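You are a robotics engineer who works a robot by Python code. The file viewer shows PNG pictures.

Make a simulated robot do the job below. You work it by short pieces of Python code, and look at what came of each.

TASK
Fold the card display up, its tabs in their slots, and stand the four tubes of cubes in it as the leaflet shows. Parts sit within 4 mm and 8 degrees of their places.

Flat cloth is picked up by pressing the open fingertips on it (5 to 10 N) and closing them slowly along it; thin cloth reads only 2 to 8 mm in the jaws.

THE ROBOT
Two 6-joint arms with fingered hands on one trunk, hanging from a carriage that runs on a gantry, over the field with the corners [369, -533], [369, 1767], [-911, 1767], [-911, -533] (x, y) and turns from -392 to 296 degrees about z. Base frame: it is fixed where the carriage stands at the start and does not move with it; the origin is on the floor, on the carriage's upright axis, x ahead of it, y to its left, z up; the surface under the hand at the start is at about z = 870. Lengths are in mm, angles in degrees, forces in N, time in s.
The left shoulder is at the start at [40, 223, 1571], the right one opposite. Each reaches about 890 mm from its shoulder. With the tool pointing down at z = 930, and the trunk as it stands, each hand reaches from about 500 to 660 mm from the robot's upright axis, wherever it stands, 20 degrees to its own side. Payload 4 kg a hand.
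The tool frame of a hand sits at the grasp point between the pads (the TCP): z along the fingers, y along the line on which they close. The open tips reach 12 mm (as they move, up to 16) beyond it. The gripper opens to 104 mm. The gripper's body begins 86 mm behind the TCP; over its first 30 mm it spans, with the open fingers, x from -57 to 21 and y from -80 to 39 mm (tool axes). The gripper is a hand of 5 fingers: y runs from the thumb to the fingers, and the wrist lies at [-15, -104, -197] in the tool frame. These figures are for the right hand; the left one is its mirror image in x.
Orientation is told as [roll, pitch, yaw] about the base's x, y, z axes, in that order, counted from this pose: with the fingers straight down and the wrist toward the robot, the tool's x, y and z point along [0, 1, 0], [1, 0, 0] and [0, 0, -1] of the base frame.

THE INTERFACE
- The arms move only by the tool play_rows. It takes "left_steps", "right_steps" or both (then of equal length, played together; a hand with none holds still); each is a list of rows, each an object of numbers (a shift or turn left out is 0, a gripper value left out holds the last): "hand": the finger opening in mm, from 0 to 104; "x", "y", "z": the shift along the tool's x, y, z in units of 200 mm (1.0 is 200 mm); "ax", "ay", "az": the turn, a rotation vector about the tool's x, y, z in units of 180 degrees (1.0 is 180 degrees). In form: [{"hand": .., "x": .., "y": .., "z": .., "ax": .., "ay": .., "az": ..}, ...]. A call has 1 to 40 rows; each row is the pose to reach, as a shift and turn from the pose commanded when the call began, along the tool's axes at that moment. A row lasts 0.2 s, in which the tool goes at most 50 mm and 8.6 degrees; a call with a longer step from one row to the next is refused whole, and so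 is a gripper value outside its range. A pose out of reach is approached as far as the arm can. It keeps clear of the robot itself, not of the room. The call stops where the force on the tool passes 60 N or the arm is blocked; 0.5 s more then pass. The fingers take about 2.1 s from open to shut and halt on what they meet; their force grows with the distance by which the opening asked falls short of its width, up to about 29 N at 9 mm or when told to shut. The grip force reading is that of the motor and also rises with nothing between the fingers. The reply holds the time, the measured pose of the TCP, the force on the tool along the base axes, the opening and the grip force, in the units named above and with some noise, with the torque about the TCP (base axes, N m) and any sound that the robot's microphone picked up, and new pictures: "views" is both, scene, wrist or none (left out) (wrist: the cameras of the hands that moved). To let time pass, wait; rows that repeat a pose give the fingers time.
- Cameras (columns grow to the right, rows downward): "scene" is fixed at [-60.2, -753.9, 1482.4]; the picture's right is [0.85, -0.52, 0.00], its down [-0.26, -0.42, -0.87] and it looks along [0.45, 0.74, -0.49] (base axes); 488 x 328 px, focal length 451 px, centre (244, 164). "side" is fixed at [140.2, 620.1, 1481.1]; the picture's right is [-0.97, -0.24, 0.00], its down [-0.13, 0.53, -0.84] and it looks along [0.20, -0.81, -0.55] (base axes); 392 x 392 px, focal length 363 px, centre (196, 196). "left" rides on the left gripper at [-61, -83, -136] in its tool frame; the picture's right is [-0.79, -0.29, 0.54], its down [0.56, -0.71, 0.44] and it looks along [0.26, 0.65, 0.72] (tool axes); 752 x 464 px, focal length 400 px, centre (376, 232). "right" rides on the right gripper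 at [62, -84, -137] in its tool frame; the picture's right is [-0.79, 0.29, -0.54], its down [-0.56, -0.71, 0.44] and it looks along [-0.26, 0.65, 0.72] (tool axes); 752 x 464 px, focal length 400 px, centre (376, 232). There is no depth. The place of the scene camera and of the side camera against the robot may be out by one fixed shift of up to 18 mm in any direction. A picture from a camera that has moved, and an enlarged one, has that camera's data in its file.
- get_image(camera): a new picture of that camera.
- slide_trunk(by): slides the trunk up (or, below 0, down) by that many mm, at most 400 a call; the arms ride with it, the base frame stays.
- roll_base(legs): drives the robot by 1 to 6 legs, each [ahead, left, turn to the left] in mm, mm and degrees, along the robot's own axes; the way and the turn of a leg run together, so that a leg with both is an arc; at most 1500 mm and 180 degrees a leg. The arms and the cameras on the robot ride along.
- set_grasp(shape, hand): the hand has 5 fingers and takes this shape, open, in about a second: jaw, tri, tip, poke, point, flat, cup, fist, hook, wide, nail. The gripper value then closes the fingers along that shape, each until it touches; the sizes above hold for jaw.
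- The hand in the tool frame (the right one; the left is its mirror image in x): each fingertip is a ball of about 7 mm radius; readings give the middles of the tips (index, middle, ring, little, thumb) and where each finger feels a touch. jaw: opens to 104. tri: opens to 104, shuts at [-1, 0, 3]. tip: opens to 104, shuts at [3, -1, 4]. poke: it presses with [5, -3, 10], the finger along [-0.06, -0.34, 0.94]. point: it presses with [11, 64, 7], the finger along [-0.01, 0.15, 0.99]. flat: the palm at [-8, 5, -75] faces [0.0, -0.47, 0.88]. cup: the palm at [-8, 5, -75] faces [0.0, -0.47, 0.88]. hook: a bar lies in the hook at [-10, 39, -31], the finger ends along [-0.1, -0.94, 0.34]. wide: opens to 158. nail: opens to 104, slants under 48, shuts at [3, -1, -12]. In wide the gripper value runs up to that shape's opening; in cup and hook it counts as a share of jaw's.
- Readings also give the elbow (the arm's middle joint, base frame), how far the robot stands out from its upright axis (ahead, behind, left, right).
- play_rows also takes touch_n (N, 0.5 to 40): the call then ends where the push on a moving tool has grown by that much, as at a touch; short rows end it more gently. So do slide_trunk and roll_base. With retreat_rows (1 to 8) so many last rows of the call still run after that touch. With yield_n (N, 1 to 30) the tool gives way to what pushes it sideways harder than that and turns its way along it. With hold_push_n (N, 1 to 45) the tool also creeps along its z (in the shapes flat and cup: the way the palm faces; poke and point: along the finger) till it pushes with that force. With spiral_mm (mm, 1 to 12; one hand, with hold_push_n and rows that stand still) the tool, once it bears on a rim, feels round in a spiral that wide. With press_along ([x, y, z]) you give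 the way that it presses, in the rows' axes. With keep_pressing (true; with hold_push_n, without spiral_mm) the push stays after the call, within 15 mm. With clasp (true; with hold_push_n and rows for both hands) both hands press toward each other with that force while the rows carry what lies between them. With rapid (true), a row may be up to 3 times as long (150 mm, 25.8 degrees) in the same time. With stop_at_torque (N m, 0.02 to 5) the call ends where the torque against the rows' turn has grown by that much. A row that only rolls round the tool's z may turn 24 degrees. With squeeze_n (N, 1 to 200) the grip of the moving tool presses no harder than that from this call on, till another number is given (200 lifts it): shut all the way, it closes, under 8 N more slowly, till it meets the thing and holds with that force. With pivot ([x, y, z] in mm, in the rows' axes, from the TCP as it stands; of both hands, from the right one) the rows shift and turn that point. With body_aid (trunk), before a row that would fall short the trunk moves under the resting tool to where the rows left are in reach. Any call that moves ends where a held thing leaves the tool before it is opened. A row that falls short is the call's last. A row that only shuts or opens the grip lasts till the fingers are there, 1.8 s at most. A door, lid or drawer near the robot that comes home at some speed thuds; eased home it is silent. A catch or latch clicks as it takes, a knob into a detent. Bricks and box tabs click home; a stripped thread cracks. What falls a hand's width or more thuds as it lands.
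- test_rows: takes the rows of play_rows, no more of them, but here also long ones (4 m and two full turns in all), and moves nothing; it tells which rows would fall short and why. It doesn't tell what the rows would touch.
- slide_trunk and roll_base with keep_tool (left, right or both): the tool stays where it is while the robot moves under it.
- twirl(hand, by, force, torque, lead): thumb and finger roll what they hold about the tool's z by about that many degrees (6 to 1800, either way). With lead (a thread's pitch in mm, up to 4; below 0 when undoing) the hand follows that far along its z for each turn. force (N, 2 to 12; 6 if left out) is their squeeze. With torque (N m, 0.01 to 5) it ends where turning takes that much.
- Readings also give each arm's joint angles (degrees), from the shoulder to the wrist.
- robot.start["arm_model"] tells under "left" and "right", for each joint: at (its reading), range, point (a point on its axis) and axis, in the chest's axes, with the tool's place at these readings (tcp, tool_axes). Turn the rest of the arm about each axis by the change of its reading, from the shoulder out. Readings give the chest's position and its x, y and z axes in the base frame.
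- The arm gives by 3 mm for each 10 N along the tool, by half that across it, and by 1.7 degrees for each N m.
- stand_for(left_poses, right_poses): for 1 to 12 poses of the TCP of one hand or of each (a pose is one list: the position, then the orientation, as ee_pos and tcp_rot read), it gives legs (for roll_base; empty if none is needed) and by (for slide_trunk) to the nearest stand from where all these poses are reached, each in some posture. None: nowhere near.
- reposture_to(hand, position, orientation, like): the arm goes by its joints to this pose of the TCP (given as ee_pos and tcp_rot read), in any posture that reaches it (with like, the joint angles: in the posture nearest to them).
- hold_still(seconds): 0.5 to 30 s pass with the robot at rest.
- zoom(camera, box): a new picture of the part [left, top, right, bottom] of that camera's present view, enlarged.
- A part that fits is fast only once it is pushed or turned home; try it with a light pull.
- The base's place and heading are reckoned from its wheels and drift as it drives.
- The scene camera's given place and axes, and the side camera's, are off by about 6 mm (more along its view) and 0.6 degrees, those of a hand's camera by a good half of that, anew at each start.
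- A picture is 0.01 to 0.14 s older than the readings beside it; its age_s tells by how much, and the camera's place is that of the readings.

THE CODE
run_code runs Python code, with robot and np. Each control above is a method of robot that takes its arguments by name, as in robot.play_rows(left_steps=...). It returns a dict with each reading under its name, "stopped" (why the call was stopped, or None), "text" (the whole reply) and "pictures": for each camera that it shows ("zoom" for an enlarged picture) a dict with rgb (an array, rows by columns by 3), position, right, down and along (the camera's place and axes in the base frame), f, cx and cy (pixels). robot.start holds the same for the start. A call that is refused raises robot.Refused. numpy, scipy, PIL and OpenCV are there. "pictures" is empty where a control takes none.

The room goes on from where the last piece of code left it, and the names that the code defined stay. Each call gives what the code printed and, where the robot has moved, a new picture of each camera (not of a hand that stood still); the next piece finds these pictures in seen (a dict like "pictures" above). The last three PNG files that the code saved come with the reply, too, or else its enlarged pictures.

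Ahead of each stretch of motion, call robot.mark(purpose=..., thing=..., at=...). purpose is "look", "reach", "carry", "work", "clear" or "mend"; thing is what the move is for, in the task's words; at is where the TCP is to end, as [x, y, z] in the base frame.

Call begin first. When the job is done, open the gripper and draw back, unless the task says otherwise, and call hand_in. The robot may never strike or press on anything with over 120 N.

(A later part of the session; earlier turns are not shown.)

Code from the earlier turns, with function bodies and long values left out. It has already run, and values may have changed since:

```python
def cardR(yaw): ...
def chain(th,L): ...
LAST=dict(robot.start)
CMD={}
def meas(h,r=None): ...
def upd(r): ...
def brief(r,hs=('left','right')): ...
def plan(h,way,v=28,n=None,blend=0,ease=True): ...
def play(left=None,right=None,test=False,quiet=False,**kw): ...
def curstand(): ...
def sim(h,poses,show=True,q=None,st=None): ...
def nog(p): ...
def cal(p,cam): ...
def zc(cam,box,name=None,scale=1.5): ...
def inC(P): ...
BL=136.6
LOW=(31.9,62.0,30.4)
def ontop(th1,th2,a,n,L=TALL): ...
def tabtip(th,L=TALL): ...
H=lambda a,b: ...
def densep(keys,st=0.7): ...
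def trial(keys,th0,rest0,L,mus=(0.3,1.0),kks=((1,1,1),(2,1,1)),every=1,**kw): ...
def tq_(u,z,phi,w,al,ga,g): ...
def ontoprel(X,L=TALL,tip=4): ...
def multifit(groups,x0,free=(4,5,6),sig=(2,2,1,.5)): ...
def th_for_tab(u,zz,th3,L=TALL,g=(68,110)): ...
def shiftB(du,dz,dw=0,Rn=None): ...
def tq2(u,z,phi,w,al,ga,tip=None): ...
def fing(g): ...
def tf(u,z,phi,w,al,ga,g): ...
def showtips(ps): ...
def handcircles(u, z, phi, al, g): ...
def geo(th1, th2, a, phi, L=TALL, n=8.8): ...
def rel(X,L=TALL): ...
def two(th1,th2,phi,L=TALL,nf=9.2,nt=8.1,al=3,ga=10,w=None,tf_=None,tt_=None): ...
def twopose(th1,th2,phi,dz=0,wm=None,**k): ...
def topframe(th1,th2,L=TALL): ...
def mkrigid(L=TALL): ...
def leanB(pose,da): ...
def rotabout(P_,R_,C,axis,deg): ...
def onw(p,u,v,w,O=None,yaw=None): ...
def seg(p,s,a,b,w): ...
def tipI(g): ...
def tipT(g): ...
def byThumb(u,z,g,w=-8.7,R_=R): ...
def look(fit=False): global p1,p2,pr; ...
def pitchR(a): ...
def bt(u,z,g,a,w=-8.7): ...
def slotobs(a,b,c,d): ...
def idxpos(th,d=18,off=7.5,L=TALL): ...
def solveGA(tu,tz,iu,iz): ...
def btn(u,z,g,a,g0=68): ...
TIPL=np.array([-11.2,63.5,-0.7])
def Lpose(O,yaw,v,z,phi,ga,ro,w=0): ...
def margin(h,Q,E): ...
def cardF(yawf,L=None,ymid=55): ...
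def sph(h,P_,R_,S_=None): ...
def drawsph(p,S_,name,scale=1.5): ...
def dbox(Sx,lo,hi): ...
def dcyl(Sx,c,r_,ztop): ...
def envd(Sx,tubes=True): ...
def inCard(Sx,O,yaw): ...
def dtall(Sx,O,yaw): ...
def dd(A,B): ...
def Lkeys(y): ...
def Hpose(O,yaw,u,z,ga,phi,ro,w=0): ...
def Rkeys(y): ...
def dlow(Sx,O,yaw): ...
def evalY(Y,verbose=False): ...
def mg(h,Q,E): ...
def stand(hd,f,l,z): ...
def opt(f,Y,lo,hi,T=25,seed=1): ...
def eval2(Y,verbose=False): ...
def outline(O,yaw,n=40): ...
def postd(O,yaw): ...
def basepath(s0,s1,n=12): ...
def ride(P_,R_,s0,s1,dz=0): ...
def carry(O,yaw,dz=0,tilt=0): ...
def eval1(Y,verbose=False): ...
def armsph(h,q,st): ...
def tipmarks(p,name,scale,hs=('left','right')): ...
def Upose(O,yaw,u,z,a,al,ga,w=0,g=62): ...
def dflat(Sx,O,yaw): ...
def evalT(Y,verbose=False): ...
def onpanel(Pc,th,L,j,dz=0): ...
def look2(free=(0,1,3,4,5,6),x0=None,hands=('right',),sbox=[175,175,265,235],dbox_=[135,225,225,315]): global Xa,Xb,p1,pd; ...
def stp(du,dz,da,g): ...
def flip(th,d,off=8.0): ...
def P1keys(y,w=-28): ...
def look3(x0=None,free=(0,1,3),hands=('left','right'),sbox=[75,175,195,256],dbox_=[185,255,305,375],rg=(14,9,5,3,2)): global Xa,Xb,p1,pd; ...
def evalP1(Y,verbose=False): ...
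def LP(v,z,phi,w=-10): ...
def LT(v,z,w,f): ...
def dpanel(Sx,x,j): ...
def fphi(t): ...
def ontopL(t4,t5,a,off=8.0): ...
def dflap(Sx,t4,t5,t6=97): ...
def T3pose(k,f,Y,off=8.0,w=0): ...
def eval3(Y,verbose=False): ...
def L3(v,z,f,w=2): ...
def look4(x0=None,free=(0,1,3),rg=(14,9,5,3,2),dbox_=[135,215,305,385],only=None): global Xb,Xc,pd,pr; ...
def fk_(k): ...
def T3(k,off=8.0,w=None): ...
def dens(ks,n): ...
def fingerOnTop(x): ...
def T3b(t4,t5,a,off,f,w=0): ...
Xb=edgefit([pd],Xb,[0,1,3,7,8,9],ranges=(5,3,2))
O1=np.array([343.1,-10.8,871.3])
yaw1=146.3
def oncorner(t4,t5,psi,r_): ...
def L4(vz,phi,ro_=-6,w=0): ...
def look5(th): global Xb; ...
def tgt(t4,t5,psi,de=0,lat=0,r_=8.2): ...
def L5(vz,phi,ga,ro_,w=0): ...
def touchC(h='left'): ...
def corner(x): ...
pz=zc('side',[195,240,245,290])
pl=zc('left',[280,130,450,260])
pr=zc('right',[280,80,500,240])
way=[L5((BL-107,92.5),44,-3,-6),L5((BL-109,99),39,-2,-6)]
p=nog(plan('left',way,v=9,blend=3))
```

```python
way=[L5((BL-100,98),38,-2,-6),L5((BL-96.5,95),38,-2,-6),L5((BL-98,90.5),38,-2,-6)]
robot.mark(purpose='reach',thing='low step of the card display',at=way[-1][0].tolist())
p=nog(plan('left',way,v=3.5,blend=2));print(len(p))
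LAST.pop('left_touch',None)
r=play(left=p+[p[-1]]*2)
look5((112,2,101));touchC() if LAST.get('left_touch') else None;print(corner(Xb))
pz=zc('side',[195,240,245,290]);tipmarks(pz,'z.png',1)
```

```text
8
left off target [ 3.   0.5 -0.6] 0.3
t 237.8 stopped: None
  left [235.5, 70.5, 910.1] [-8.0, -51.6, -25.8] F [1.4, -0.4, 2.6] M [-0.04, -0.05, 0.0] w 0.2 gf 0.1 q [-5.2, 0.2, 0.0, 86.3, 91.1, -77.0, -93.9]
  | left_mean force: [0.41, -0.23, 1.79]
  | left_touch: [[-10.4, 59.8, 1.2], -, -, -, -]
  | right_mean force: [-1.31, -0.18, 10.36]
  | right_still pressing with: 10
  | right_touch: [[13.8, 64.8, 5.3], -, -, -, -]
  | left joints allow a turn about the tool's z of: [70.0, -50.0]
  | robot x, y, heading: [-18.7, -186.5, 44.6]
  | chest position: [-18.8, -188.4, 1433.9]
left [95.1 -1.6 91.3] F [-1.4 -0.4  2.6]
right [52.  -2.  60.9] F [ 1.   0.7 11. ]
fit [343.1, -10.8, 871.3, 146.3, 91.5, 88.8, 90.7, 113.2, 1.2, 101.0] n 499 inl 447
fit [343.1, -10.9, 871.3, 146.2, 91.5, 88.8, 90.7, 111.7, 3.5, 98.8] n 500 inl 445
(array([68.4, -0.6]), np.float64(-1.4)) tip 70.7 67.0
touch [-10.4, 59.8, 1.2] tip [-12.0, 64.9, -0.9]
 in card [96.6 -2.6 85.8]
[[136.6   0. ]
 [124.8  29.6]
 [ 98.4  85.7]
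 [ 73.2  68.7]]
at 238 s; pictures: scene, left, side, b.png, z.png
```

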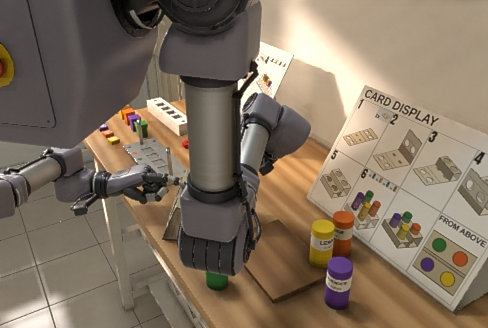

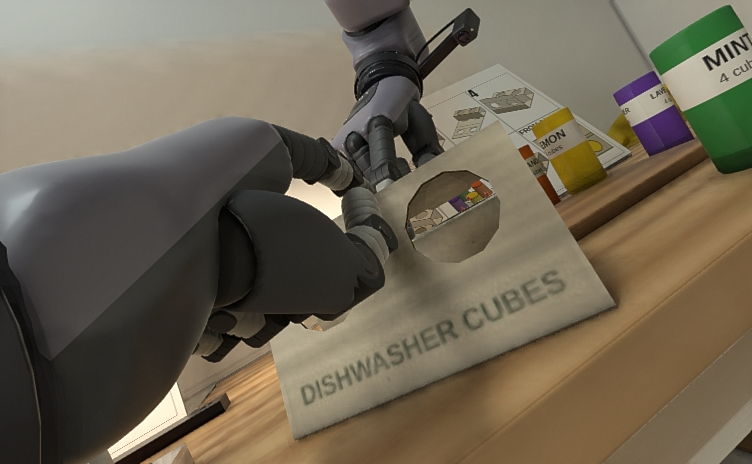

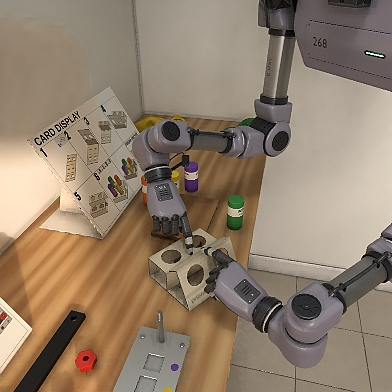

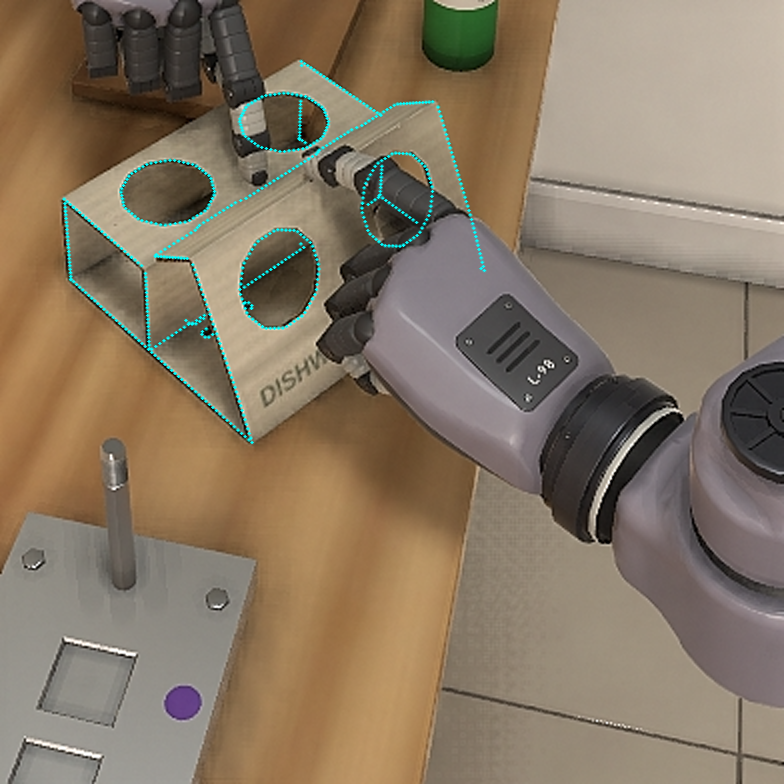

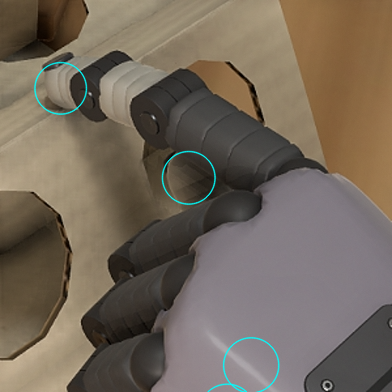

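```python
def cmdC(t4,t5,de,off=(0.4,4.8)):
    pts,_=chain((t4,t5,0),LOW);e=(pts[2]-pts[1])/LOW[1]
    return pts[2]+np.array(off)-de*e
way=[L5(cmdC(111.5,2,2.5),38,-2,-6),L5(cmdC(105,0,4.5),38,-2,-6),L5(cmdC(99,-1,5.5),38,-2,-6),L5(cmdC(94,-1,6),38,-2,-6)]
print([inC(w[0]+w[1]@TIPL).round(1) for w in way]);sim('left',way)
robot.mark(purpose='work',thing='low step of the card display',at=way[-1][0].tolist())
p=nog(plan('left',way,v=4.5));print(len(p))
LAST.pop('left_touch',None)
r=play(left=p+[p[-1]]*2)
def rep(th):
    look5(th);touchC() if LAST.get('left_touch') else print('no touch');print(corner(Xb).tolist(),'cmd',inC(CMD['left'][0]+CMD['left'][1]@TIPL).round(1))
    F=cardR(yaw1).T@np.array(LAST['left_mean force']);c=corner(Xb);print('meanF card',F.round(2),'M4,M5',[round((F[0]*(c[2,1]-c[i,1])+F[2]*(c[i,0]-c[2,0]))/1000,3) for i in (0,1)])
rep((97,-2,101))
```

```text
[array([100.8,  -0. ,  89. ]), array([113.1,   0. ,  91.2]), array([123.3,   0. ,  92.3]), array([131. ,  -0. ,  92.5])]
[[ -6   1  86  92 -77 -94   0   1]
 [ -6   3  87  94 -77 -94   0   2]
 [ -7   4  88  95 -77 -94   0   1]
 [ -7   5  88  96 -77 -94   0   1]]
10
left off target [ 3.  -0.5  3.7] 1.1
t 240.7 stopped: None
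  left [208.0, 87.9, 916.4] [-8.1, -52.6, -25.9] F [-0.8, -2.1, 11.8] M [-0.24, -0.39, -0.05] w 0.2 gf 0.1 q [-6.1, 5.1, 0.0, 87.4, 96.9, -77.5, -94.0]
  | left_mean force: [0.21, -2.17, 11.73]
  | left_touch: [[-11.1, 62.6, 1.6], -, -, -, -]
  | right_mean force: [-1.18, -0.34, 10.33]
  | right_still pressing with: 10
  | right_touch: [[12.9, 65.2, 4.4], -, -, -, -]
  | left joints allow a turn about the tool's z of: [70.0, -70.0]
  | robot x, y, heading: [-18.8, -186.5, 44.6]
  | chest position: [-18.8, -189.2, 1432.4]
left [128.5  -0.6  98.2] F [-0.5  2.2 11.8]
right [51.9 -2.1 60.9] F [ 1.   0.8 10.5]
fit [343.1, -10.8, 871.3, 146.3, 91.5, 88.8, 90.7, 94.0, 0.6, 101.0] n 499 inl 464
fit [343.1, -10.8, 871.3, 146.2, 91.5, 88.8, 90.7, 94.6, -0.4, 102.0] n 499 inl 459
(array([66.7, -0.6]), np.float64(-0.4)) tip 97.4 84.3
touch [-11.1, 62.6, 1.6] tip [-12.0, 64.9, -0.9]
 in card [128.   -1.2  94.8]
[[136.6, 0.0], [134.1, 31.8], [129.5, 93.6], [100.3, 85.2]] cmd [131.   -0.   92.5]
meanF card [-1.4  1.7 11.7] M4,M5 [np.float64(-0.046), np.float64(-0.031)]
at 241 s; pictures: scene, left, side, b.png
```

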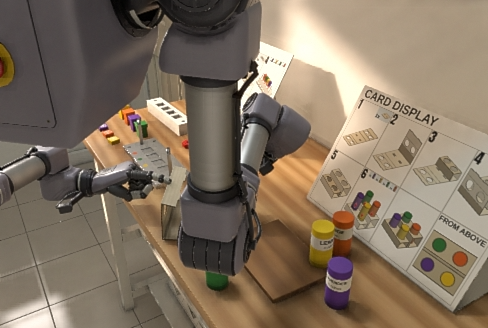

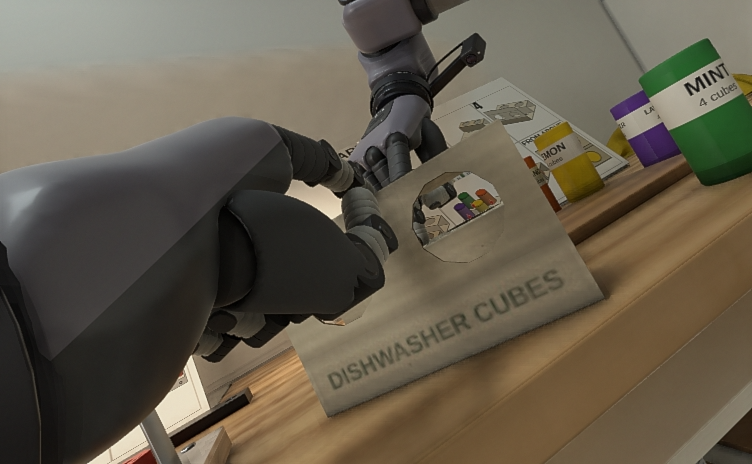

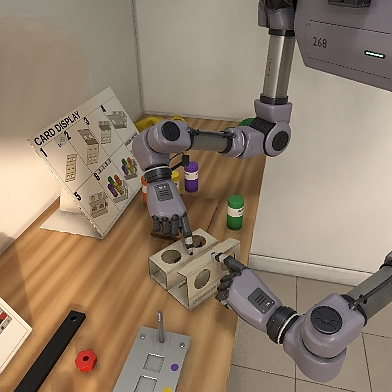

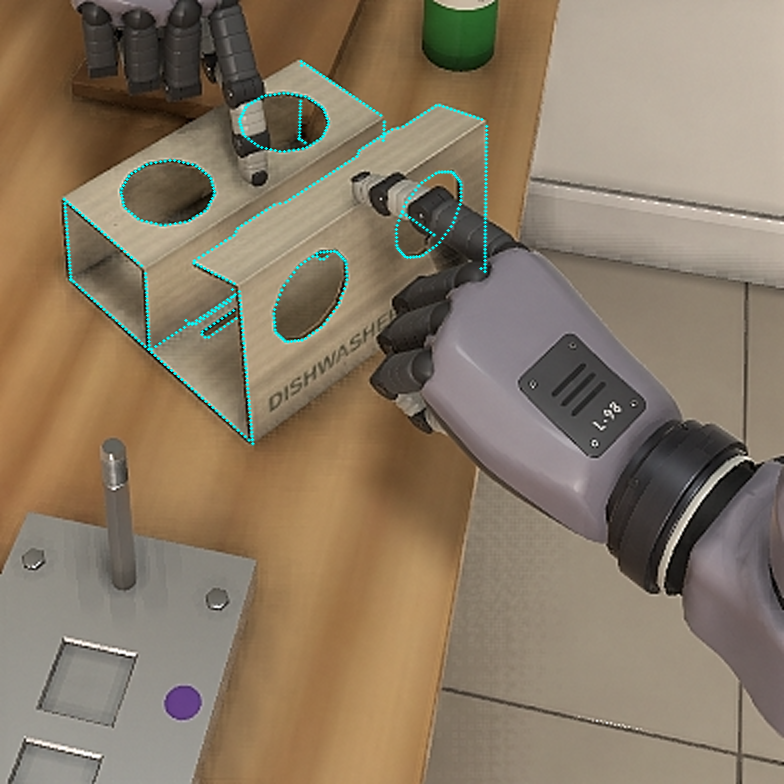

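```python
o=(-1.0,4.8)
way=[L5(cmdC(94.6,t5,de,o),ph,ga,-6) for t5,de,ph,ga in ((8,6.3,38,-2),(16,6.5,38,-2),(24,6.2,39,-3),(33,5.3,41,-4))]
print([inC(w[0]+w[1]@TIPL).round(1) for w in way]);sim('left',way)
robot.mark(purpose='work',thing='low step of the card display',at=way[-1][0].tolist())
p=nog(plan('left',way,v=4.5));print(len(p))
LAST.pop('left_touch',None)
r=play(left=p+[p[-1]]*2)
rep((96,31,101))
```

```text
[array([122.9,  -0. ,  91. ]), array([115.5,  -0. ,  88.5]), array([108.3,  -0. ,  85.6]), array([100.4,   0. ,  81.5])]
[[ -6   4  88  95 -77 -94   0   2]
 [ -6   3  87  94 -77 -94   0   1]
 [ -5   2  87  92 -78 -94   0   2]
 [ -5   1  87  88 -78 -92   0   4]]
10
left off target [ 2.9 -0.2  2.1] 0.6
t 243.6 stopped: None
  left [232.2, 73.8, 905.9] [-7.4, -49.0, -27.9] F [2.1, -0.9, 5.6] M [-0.13, -0.15, 0.05] w 96.0 gf 0.2 q [-4.3, 0.3, 0.0, 86.4, 88.1, -78.3, -92.5]
  | left_mean force: [1.41, -1.44, 7.62]
  | left_touch: [[-12.4, 61.6, 7.5], -, -, -, -]
  | right_mean force: [-0.7, -1.12, 10.69]
  | right_still pressing with: 10
  | right_touch: [[12.0, 63.5, 4.6], -, -, -, -]
  | left joints allow a turn about the tool's z of: [70.0, -50.0]
  | robot x, y, heading: [-18.8, -186.5, 44.6]
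  | chest position: [-18.7, -189.2, 1432.4]
left [99.6 -1.8 78.6] F [-2.2 -0.4  5.6]
right [52.6 -2.7 59. ] F [ 0.5  1.3 10.8]
fit [343.1, -10.8, 871.3, 146.3, 91.5, 88.8, 90.7, 100.7, 28.9, 101.0] n 504 inl 485
fit [343.2, -10.8, 871.3, 146.2, 91.5, 88.8, 90.7, 101.1, 27.3, 102.2] n 507 inl 471
(array([56.2,  5.2]), np.float64(-1.6)) tip 70.8 54.1
touch [-12.4, 61.6, 7.5] tip [-10.9, 58.6, 1.8]
 in card [93.3 -0.2 77.3]
[[136.6, 0.0], [130.5, 31.3], [92.0, 79.9], [72.7, 56.4]] cmd [100.4   0.   81.5]
meanF card [-2.   0.4  7.6] M4,M5 [np.float64(0.182), np.float64(0.198)]
at 244 s; pictures: scene, left, side, b.png
```

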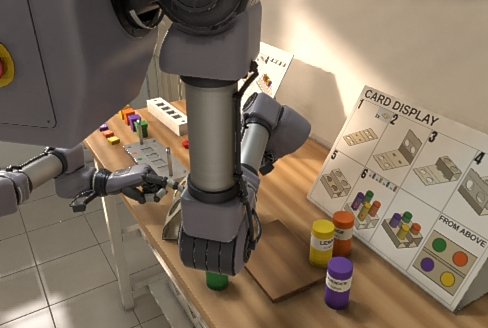

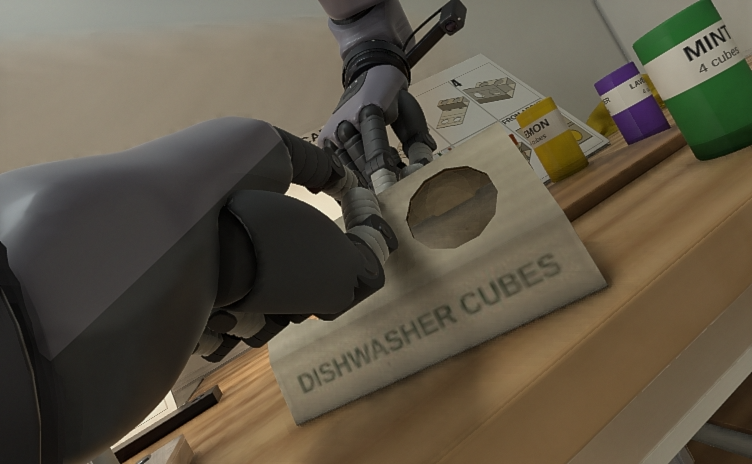

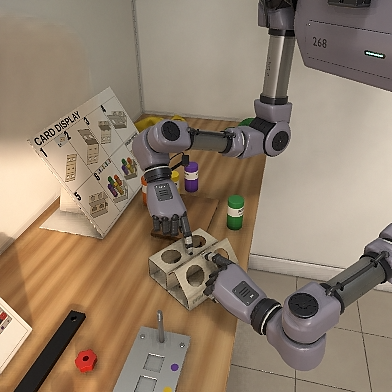

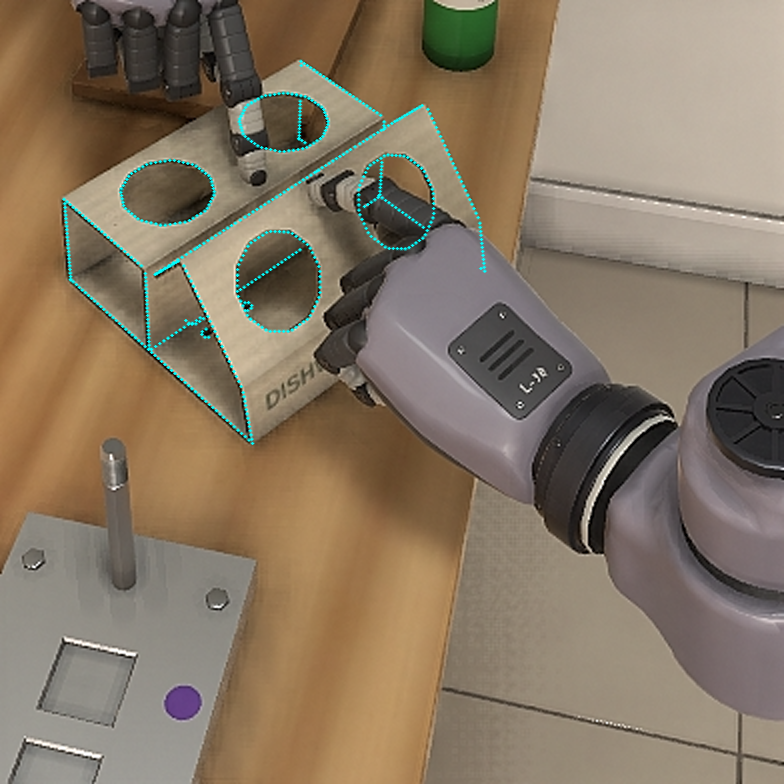

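```python
z=robot.zoom(camera='side',box=[190,235,250,295]);print(z['text'][:1800]);pz=cal(z['pictures']['zoom'],'side');tipmarks(pz,'z.png',2)
pr=zc('right',[230,30,500,240]);tipmarks(pr,'r.png',1.2)
print(r['text'])
```

```text
6.53 times; it has an f, cx and cy of its own
time_s: 243.6
left_ee_pos: [232.2, 73.8, 905.9]
left_tcp_rot: [-7.4, -49.0, -27.9]
left_ft_force: [2.1, -0.9, 5.6]
left_mean force: [1.41, -1.44, 7.62]
left_moment: [-0.13, -0.15, 0.05]
left_gripper_width: 96.0
left_finger_force: 0.2
left_shape: point
left_fingertips: [[-10.9, 58.6, 1.8], [9.8, -7.1, -56.3], [26.0, -9.4, -62.8], [42.3, -11.2, -67.3], [-18.0, 31.6, -27.3]]
left_touch: [[-12.4, 61.6, 7.5], -, -, -, -]
left_joint angles: [-4.3, 0.3, 0.0, 86.4, 88.1, -78.3, -92.5]
left_elbow: [-144.5, 2.5, 1088.7]
right_ee_pos: [346.7, -23.8, 926.9]
right_tcp_rot: [-0.7, -4.4, 125.7]
right_ft_force: [-1.1, -0.8, 10.8]
right_mean force: [-0.7, -1.12, 10.69]
right_still pressing with: 10
right_moment: [0.41, 0.49, 0.05]
right_gripper_width: 0.0
right_finger_force: 0.1
right_shape: point
right_fingertips: [[11.3, 62.9, 1.3], [-9.9, -7.2, -57.2], [-26.0, -8.4, -63.0], [-41.7, -11.3, -67.0], [17.7, 31.3, -27.1]]
right_touch: [[12.0, 63.5, 4.6], -, -, -, -]
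right_joint angles: [-2.7, -2.3, 0.0, 110.8, 38.8, -97.8, -72.3]
right_elbow: [165.6, -299.0, 1090.1]
left joints allow a turn about the tool's z of: [70.0, -50.0]
trunk travel left (down, up): [-607.0, 193.0]
robot x, y, heading: [-18.8, -186.5, 44.6]
stands out: [439.0, 94.0, 279.0, 311.0]
chest position: [-18.7, -189.2, 1432.4]
chest axes: [[0.7101, 0.7041, 0.0006], [-0.7041, 0.7101, -0.0003], [-0.0006, -0.0002, 1.0]]
at 244 s; pictures: z.png, r.png
```

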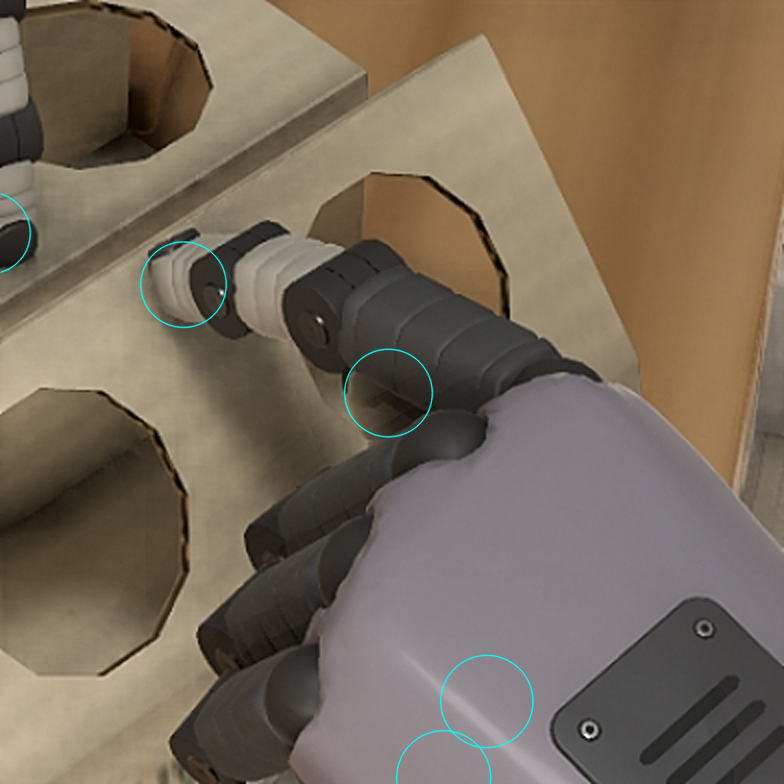

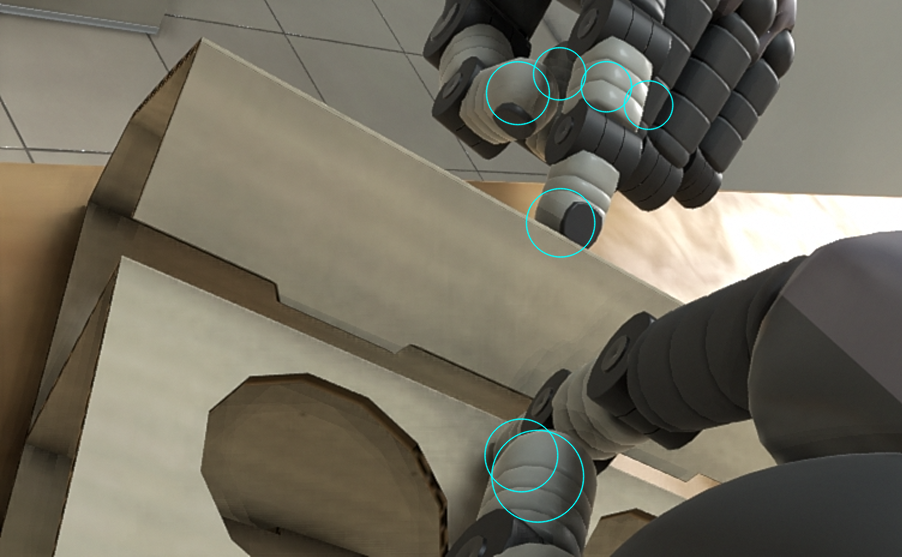

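```python
LAST.pop('left_touch',None)
r=upd(robot.hold_still(seconds=0.5));brief(r,('left',));rep((101,27,102))
```

```text
t 244.1 stopped: None
  left [230.7, 74.9, 904.2] [-7.4, -48.8, -28.0] F [-0.3, -0.4, 2.5] M [-0.16, -0.05, 0.04] w 96.0 gf 0.1 q [-4.3, 0.3, 0.0, 86.3, 87.9, -78.3, -92.5]
  | left_mean force: [0.36, 0.21, 3.59]
  | left_touch: [[-11.9, 57.4, 7.8], -, -, -, -]
  | right_mean force: [-0.39, -0.12, 10.37]
  | right_still pressing with: 10
  | right_touch: [[14.5, 65.2, 5.3], -, -, -, -]
  | robot x, y, heading: [-18.8, -186.5, 44.6]
  | chest position: [-19.1, -189.0, 1432.3]
left [102.9  -1.2  73.8] F [0.  0.5 2.5]
right [52.2 -3.5 59.6] F [1.4 0.7 9.7]
fit [343.1, -10.8, 871.3, 146.3, 91.5, 88.8, 90.7, 102.2, 27.7, 102.0] n 507 inl 471
fit [343.2, -10.8, 871.3, 146.2, 91.5, 88.8, 90.7, 104.2, 24.2, 102.1] n 505 inl 472
(array([49.6,  6.5]), np.float64(-1.0)) tip 69.0 53.7
touch [-11.9, 57.4, 7.8] tip [-11.3, 55.3, 2.5]
 in card [97.5 -0.4 72. ]
[[136.6, 0.0], [128.8, 30.9], [90.2, 79.5], [70.9, 56.0]] cmd [100.4   0.   81.5]
meanF card [-0.2 -0.4  3.6] M4,M5 [np.float64(0.152), np.float64(0.13)]
at 244 s; pictures: scene, right, side, b.png
```

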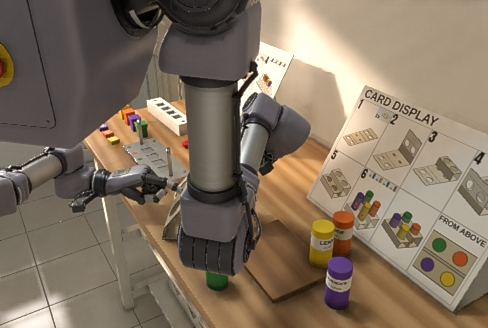

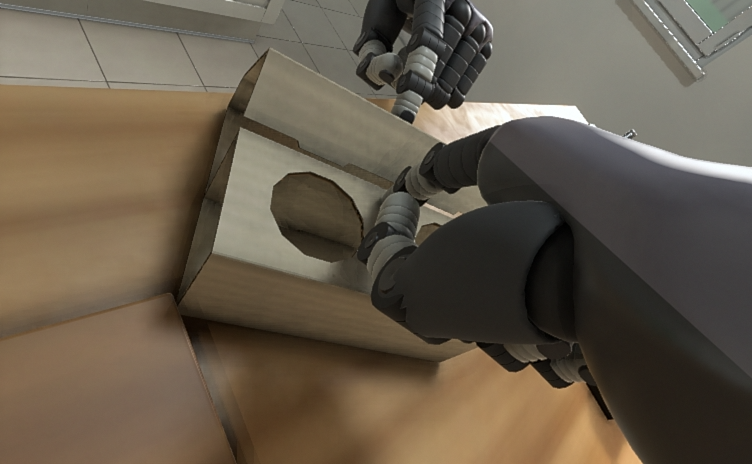

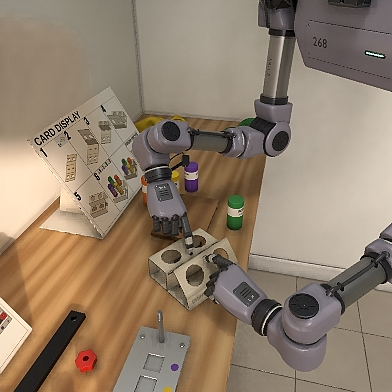

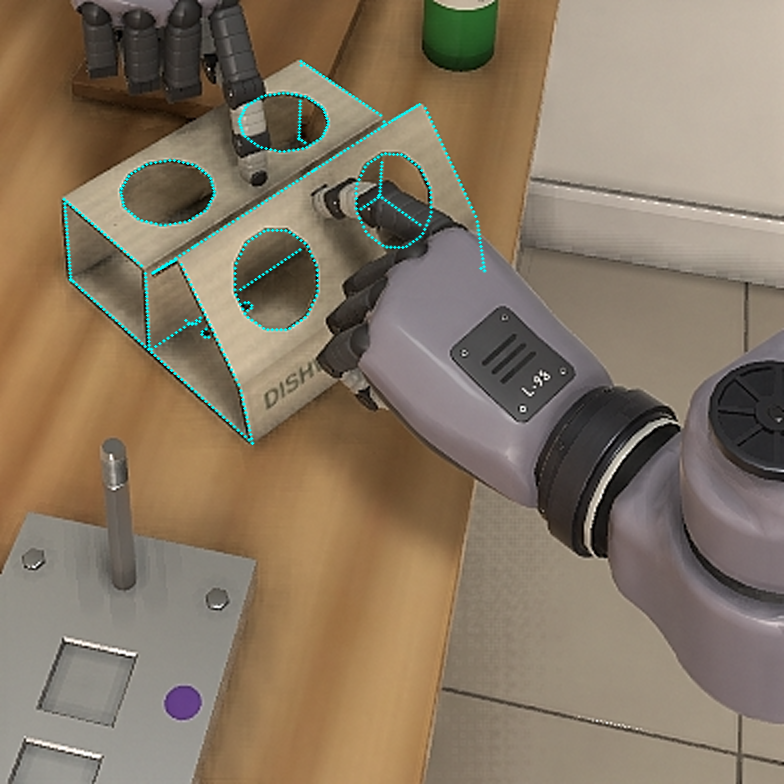

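```python
way=[L5((BL-107,92),39,-3,-6),L5((BL-101,101),37,-3,-6)]
robot.mark(purpose='mend',thing='low step of the card display',at=way[-1][0].tolist())
p=nog(plan('left',way,v=6,blend=4));print(len(p))
LAST.pop('left_touch',None)
r=play(left=p+[p[-1]]*2);print(LAST['left_fingertips'][0])
rep((104,16,102))
```

```text
6
left off target [ 2.4  0.1 -1.2] 0.2
t 246.0 stopped: None
  left [233.6, 71.7, 919.3] [-7.7, -52.5, -27.0] F [-0.1, -1.0, -0.7] M [0.0, -0.02, -0.02] w 96.0 gf 0.0 q [-4.9, 0.9, 0.0, 87.1, 92.3, -78.1, -93.2]
  | left_mean force: [-0.08, -0.4, -0.43]
  | right_mean force: [-0.19, -0.14, 9.44]
  | right_still pressing with: 10
  | right_touch: [[13.6, 64.8, 4.4], -, -, -, -]
  | left joints allow a turn about the tool's z of: [70.0, -50.0]
  | robot x, y, heading: [-18.7, -186.5, 44.6]
  | chest position: [-19.0, -189.2, 1432.4]
[-11.4, 62.9, 0.4]
left [98.4 -1.  98.6] F [-0.5  0.9 -0.7]
right [53.1 -2.9 60.2] F [0.3 0.8 8.3]
fit [343.1, -10.8, 871.3, 146.3, 91.5, 88.8, 90.7, 104.9, 9.2, 102.0] n 496 inl 455
fit [343.3, -10.9, 871.3, 146.2, 91.5, 88.8, 90.7, 104.0, 10.2, 101.7] n 498 inl 455
(array([74.1,  0.1]), np.float64(-0.8)) tip 76.4 68.0
no touch
[[136.6, 0.0], [128.9, 31.0], [103.5, 87.5], [78.9, 69.7]] cmd [101.  -0. 101.]
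meanF card [-0.2  0.4 -0.4] M4,M5 [np.float64(-0.028), np.float64(-0.02)]
at 246 s; pictures: scene, left, side, b.png
```

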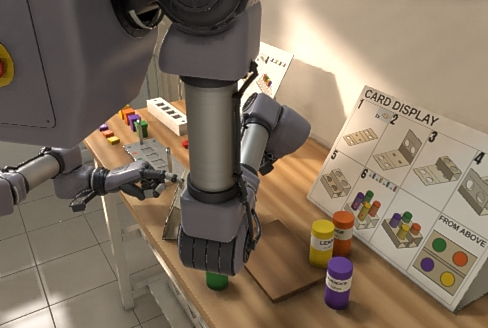

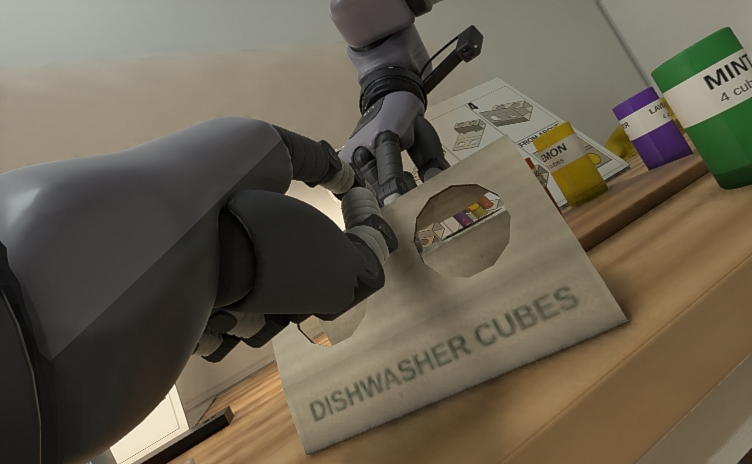

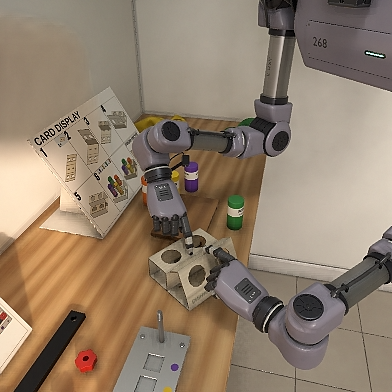

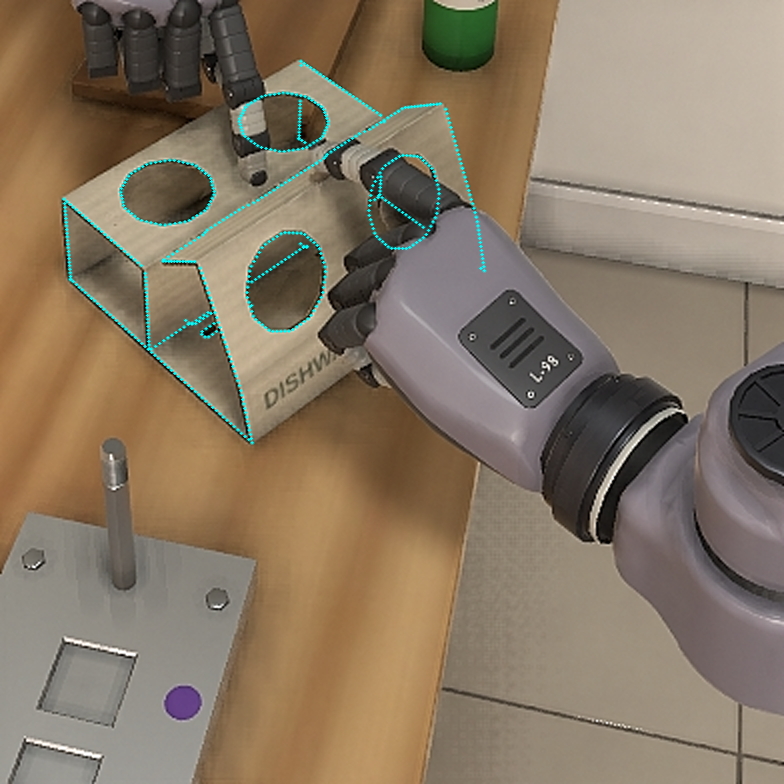

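```python
AOFF=np.array([2.3,-1.2])
def hookC(t4,t5,phi,Fc,Fp=0,s=6,t6=102):
    pts,_=chain((t4,t5,t6),LOW);e=(pts[2]-pts[1])/LOW[1];n=np.array([-e[1],e[0]])
    al=np.radians(phi-8.6);sl=np.radians(t4+t5+t6-180);b=min(al,sl);s2=s+5*(al-b)
    ball=pts[2]+s2*np.array([np.cos(b),-np.sin(b)])+7.4*np.array([np.sin(b),np.cos(b)])
    return ball-AOFF-0.83*Fc*e-0.4*Fp*n
A=[(104,10,35,-3,0,-3),(104,10,34,3.5,0,-3),(96,5,30,4.5,-1,-2),(84,3,27,4.5,-1,-1),(72,2,26,4.5,-1,0)]
B=[(72,12,26,6.5,1,0),(72,25,27,7.5,2,0),(72,40,31,7,2,-1),(72,55,38,6,2,-3)]
C=[(72,70,47,5,2,-6),(71,84,55,4.5,2,-8),(69,95,61,4.5,2,-10)]
def mk(Z): return [L5(hookC(*z[:5]),z[2],z[5],-6) for z in Z]
Q=sim('left',mk(A+B+C))
for z,p_,q in zip(A+B+C,mk(A+B+C),Q):
    vz=hookC(z[0],z[1],z[2],0,0)+AOFF;pa=L5(vz,z[2],z[5],-6);S=sph('left',pa[0],pa[1]);tt=tabtip((z[0],z[1],102),LOW);d=dflap(S[3:],z[0],z[1],102)
    A_=np.r_[S,armsph('left',q[:6],curstand())]
    print(z[:3],'cmd',inC(p_[0]+p_[1]@TIPL).round(1),'tab',round(BL-tt[0],1),round(tt[1],1),'flap',d.min().round(1),d.argmin()+3,'tall',dtall(S,O1,yaw1).min().round(1),{k:round(float(v.min())) for k,v in envd(A_).items() if v.min()<40})
```

```text
[[  -4    1   84   95  -78  -96    0    3]
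 [  -3    1   81   97  -79  -98    0    3]
 [  -3    4   78  104  -80 -102    0    7]
 [  -3    6   75  110  -81 -105    0    6]
 [  -4    9   73  114  -82 -107    0    4]
 [  -3    7   73  112  -82 -107    0    1]
 [  -3    6   74  110  -81 -106    0    3]
 [  -4    4   78  103  -79 -102    0    6]
 [  -4    2   84   93  -78  -96    0   11]
 [  -4   -2   89   79  -80  -89    0   14]
 [  -3   -5   92   67  -83  -86    0   12]
 [  -2   -8   93   58  -85  -84    0    9]]
(104, 10, 35) cmd [96.3  0.  95. ] tab 76.6 68.0 flap 16.4 19 tall 38.3 {'table': 25}
(104, 10, 34) cmd [98.6 -0.  90.2] tab 76.6 68.0 flap 16.0 19 tall 38.4 {'table': 20}
(96, 5, 30) cmd [116.6  -0.   94.9] tab 90.7 79.5 flap 18.6 19 tall 55.2 {'table': 25}
(84, 3, 27) cmd [137.8   0.   97.3] tab 110.2 88.4 flap 20.7 19 tall 74.7 {'table': 36}
(72, 2, 26) cmd [157.9  -0.   95.4] tab 130.2 92.3 flap 21.6 19 tall 92.4 {}
(72, 12, 26) cmd [146.5   0.   94.5] tab 119.7 88.5 flap 20.9 19 tall 82.8 {}
(72, 25, 27) cmd [133.1  -0.   91.9] tab 107.3 81.0 flap 18.5 19 tall 69.5 {'table': 32}
(72, 40, 31) cmd [118.6  -0.   87.9] tab 95.5 69.1 flap 15.4 19 tall 53.6 {'table': 27}
(72, 55, 38) cmd [104.9   0.   80.1] tab 87.2 54.6 flap 12.7 19 tall 36.5 {'table': 27}
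(72, 70, 47) cmd [93.4  0.  68.6] tab 83.0 38.5 flap 8.2 20 tall 19.5 {'table': 34}
(71, 84, 55) cmd [86.6 -0.  56. ] tab 83.3 23.8 flap 3.8 20 tall 8.9 {}
(69, 95, 61) cmd [84.6 -0.  46. ] tab 86.1 13.6 flap 1.1 20 tall 6.5 {'table': 36}
at 246 s; pictures: none, as the robot has not moved
```

```python
way=mk(A)
robot.mark(purpose='work',thing='low step of the card display',at=way[-1][0].tolist())
p1=plan('left',way[:2],v=5,n=4,ease=False)
sv0=CMD['left'];CMD['left']=(way[1][0],way[1][1]);p2=plan('left',way[2:],v=8);CMD['left']=sv0
p=nog(p1+p2);print(len(p))
LAST.pop('left_touch',None)
r=play(left=p+[p[-1]]*2)
rep((73,3,102))
```

```text
14
left off target [1.8 2.1 1.6] 0.6
t 249.5 stopped: None
  left [193.1, 97.9, 910.1] [-12.1, -63.9, -20.0] F [-1.6, 0.2, 5.2] M [-0.13, -0.11, -0.03] w 96.0 gf 0.0 q [-3.0, 8.3, 0.0, 72.3, 114.0, -82.3, -107.4]
  | left_mean force: [-0.76, 0.17, 5.11]
  | left_touch: [[-11.0, 57.2, 0.3], -, -, -, -]
  | right_mean force: [0.07, -1.13, 10.28]
  | right_still pressing with: 10
  | right_touch: [[12.8, 65.8, 5.1], -, -, -, -]
  | left joints allow a turn about the tool's z of: [90.0, -90.0]
  | robot x, y, heading: [-18.7, -186.5, 44.6]
  | chest position: [-18.9, -189.1, 1432.4]
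left [157.9  -2.9  95.2] F [1.4 0.7 5.2]
right [52.7 -2.9 60.1] F [0.3 0.3 8.9]
fit [343.1, -10.8, 871.3, 146.3, 91.5, 88.8, 90.7, 71.2, -2.7, 102.0] n 555 inl 468
fit [343.1, -10.6, 871.3, 146.2, 91.5, 88.8, 90.7, 69.0, 6.1, 114.8] n 585 inl 534
(array([65.7, -7.4]), np.float64(-2.5)) tip 131.1 84.0
touch [-11.0, 57.2, 0.3] tip [-10.8, 61.8, 0.3]
 in card [159.8  -2.2  91.1]
[[136.6, 0.0], [148.0, 29.8], [164.0, 89.7], [134.0, 84.5]] cmd [157.9  -0.   95.4]
meanF card [0.7 0.3 5.1] M4,M5 [np.float64(-0.075), np.float64(-0.038)]
at 250 s; pictures: scene, left, side, b.png
```

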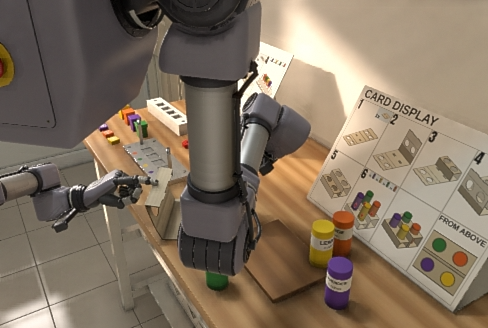

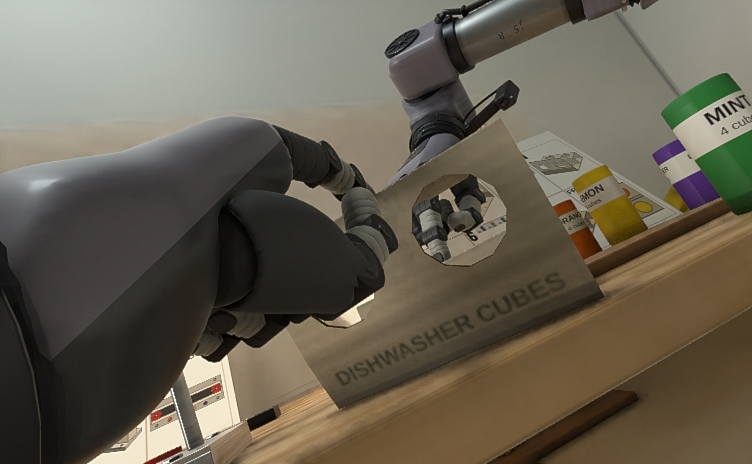

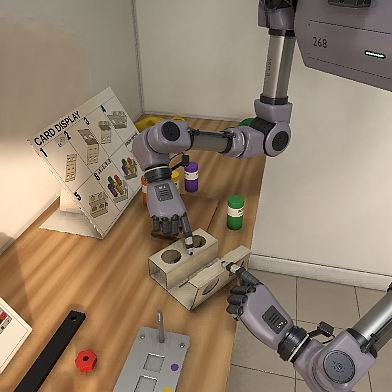

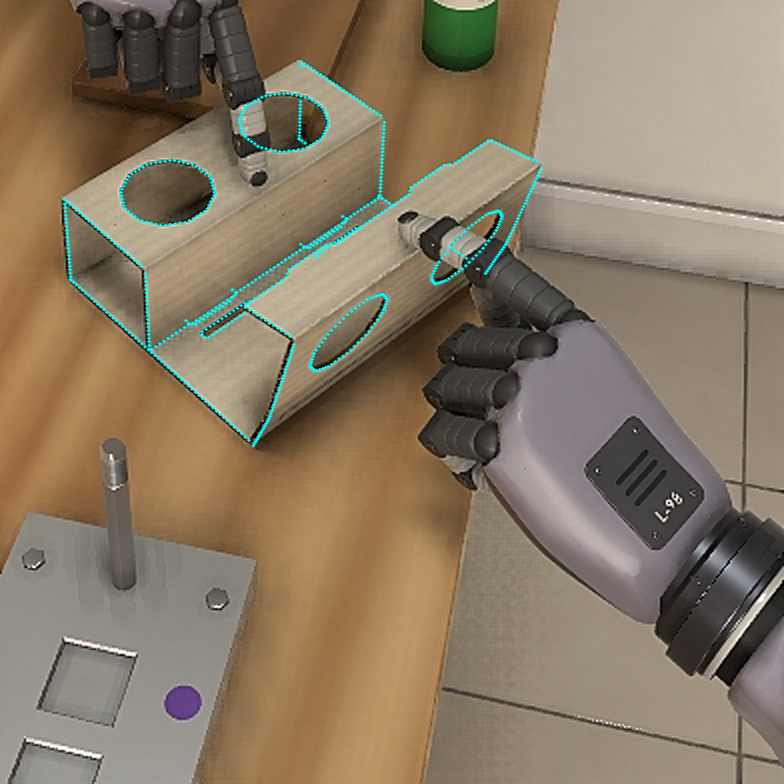

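```python
c0=inC(CMD['left'][0]+CMD['left'][1]@TIPL);h0=hookC(69,6.1,26,5.1,-.7,t6=115);print('corr',np.array([BL-c0[0],c0[2]])-h0)
B=[(69,16,26,6.5,1,0),(69,28,27,7.5,2,0),(69,42,30,7,2,-1),(69,58,38,6,2,-3)]
way=[L5(hookC(*z[:5],t6=112),z[2],z[5],-6) for z in B];print([inC(w[0]+w[1]@TIPL).round(1) for w in way])
robot.mark(purpose='work',thing='low step of the card display',at=way[-1][0].tolist())
p=nog(plan('left',way,v=7));print(len(p))
LAST.pop('left_touch',None)
r=play(left=p+[p[-1]]*2)
rep((72,55,105))
```

```text
corr [-0.2  2.5]
[array([146.9,   0. ,  92.7]), array([134.7,  -0. ,  91.4]), array([121.2,  -0. ,  87.9]), array([106.5,  -0. ,  79.5])]
14
left off target [2.8 1.1 2.5] 0.5
t 253.3 stopped: None
  left [228.7, 76.3, 902.2] [-7.7, -52.1, -26.8] F [2.3, -2.2, 7.2] M [-0.06, -0.04, -0.03] w 96.0 gf 0.1 q [-3.8, 1.5, 0.0, 82.9, 93.2, -78.1, -96.3]
  | left_mean force: [2.46, -2.43, 7.33]
  | left_touch: [[-10.3, 56.6, -2.5], -, -, -, -]
  | right_mean force: [-0.52, -0.39, 10.95]
  | right_still pressing with: 10
  | right_touch: [[13.3, 63.8, 4.6], -, -, -, -]
  | left joints allow a turn about the tool's z of: [70.0, -60.0]
  | robot x, y, heading: [-18.7, -186.5, 44.6]
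  | chest position: [-18.5, -189.3, 1432.4]
left [105.4  -2.8  80.4] F [-3.1  0.6  7.2]
right [52.1 -3.2 59.1] F [-1.2  0.  11.5]
fit [343.1, -10.8, 871.3, 146.3, 91.5, 88.8, 90.7, 66.2, 61.9, 105.0] n 486 inl 436
fit [343.2, -10.7, 871.3, 146.3, 91.5, 88.8, 90.7, 66.1, 61.8, 105.4] n 481 inl 440
(array([67.5, -3.4]), np.float64(-2.6)) tip 91.5 51.3
touch [-10.3, 56.6, -2.5] tip [-10.8, 61.8, 0.3]
 in card [110.8  -3.   77.9]
[[136.6, 0.0], [149.5, 29.2], [111.5, 78.1], [93.3, 53.7]] cmd [106.5  -0.   79.5]
meanF card [-3.4  0.7  7.3] M4,M5 [np.float64(-0.081), np.float64(0.113)]
at 253 s; pictures: scene, right, left, side, b.png
```

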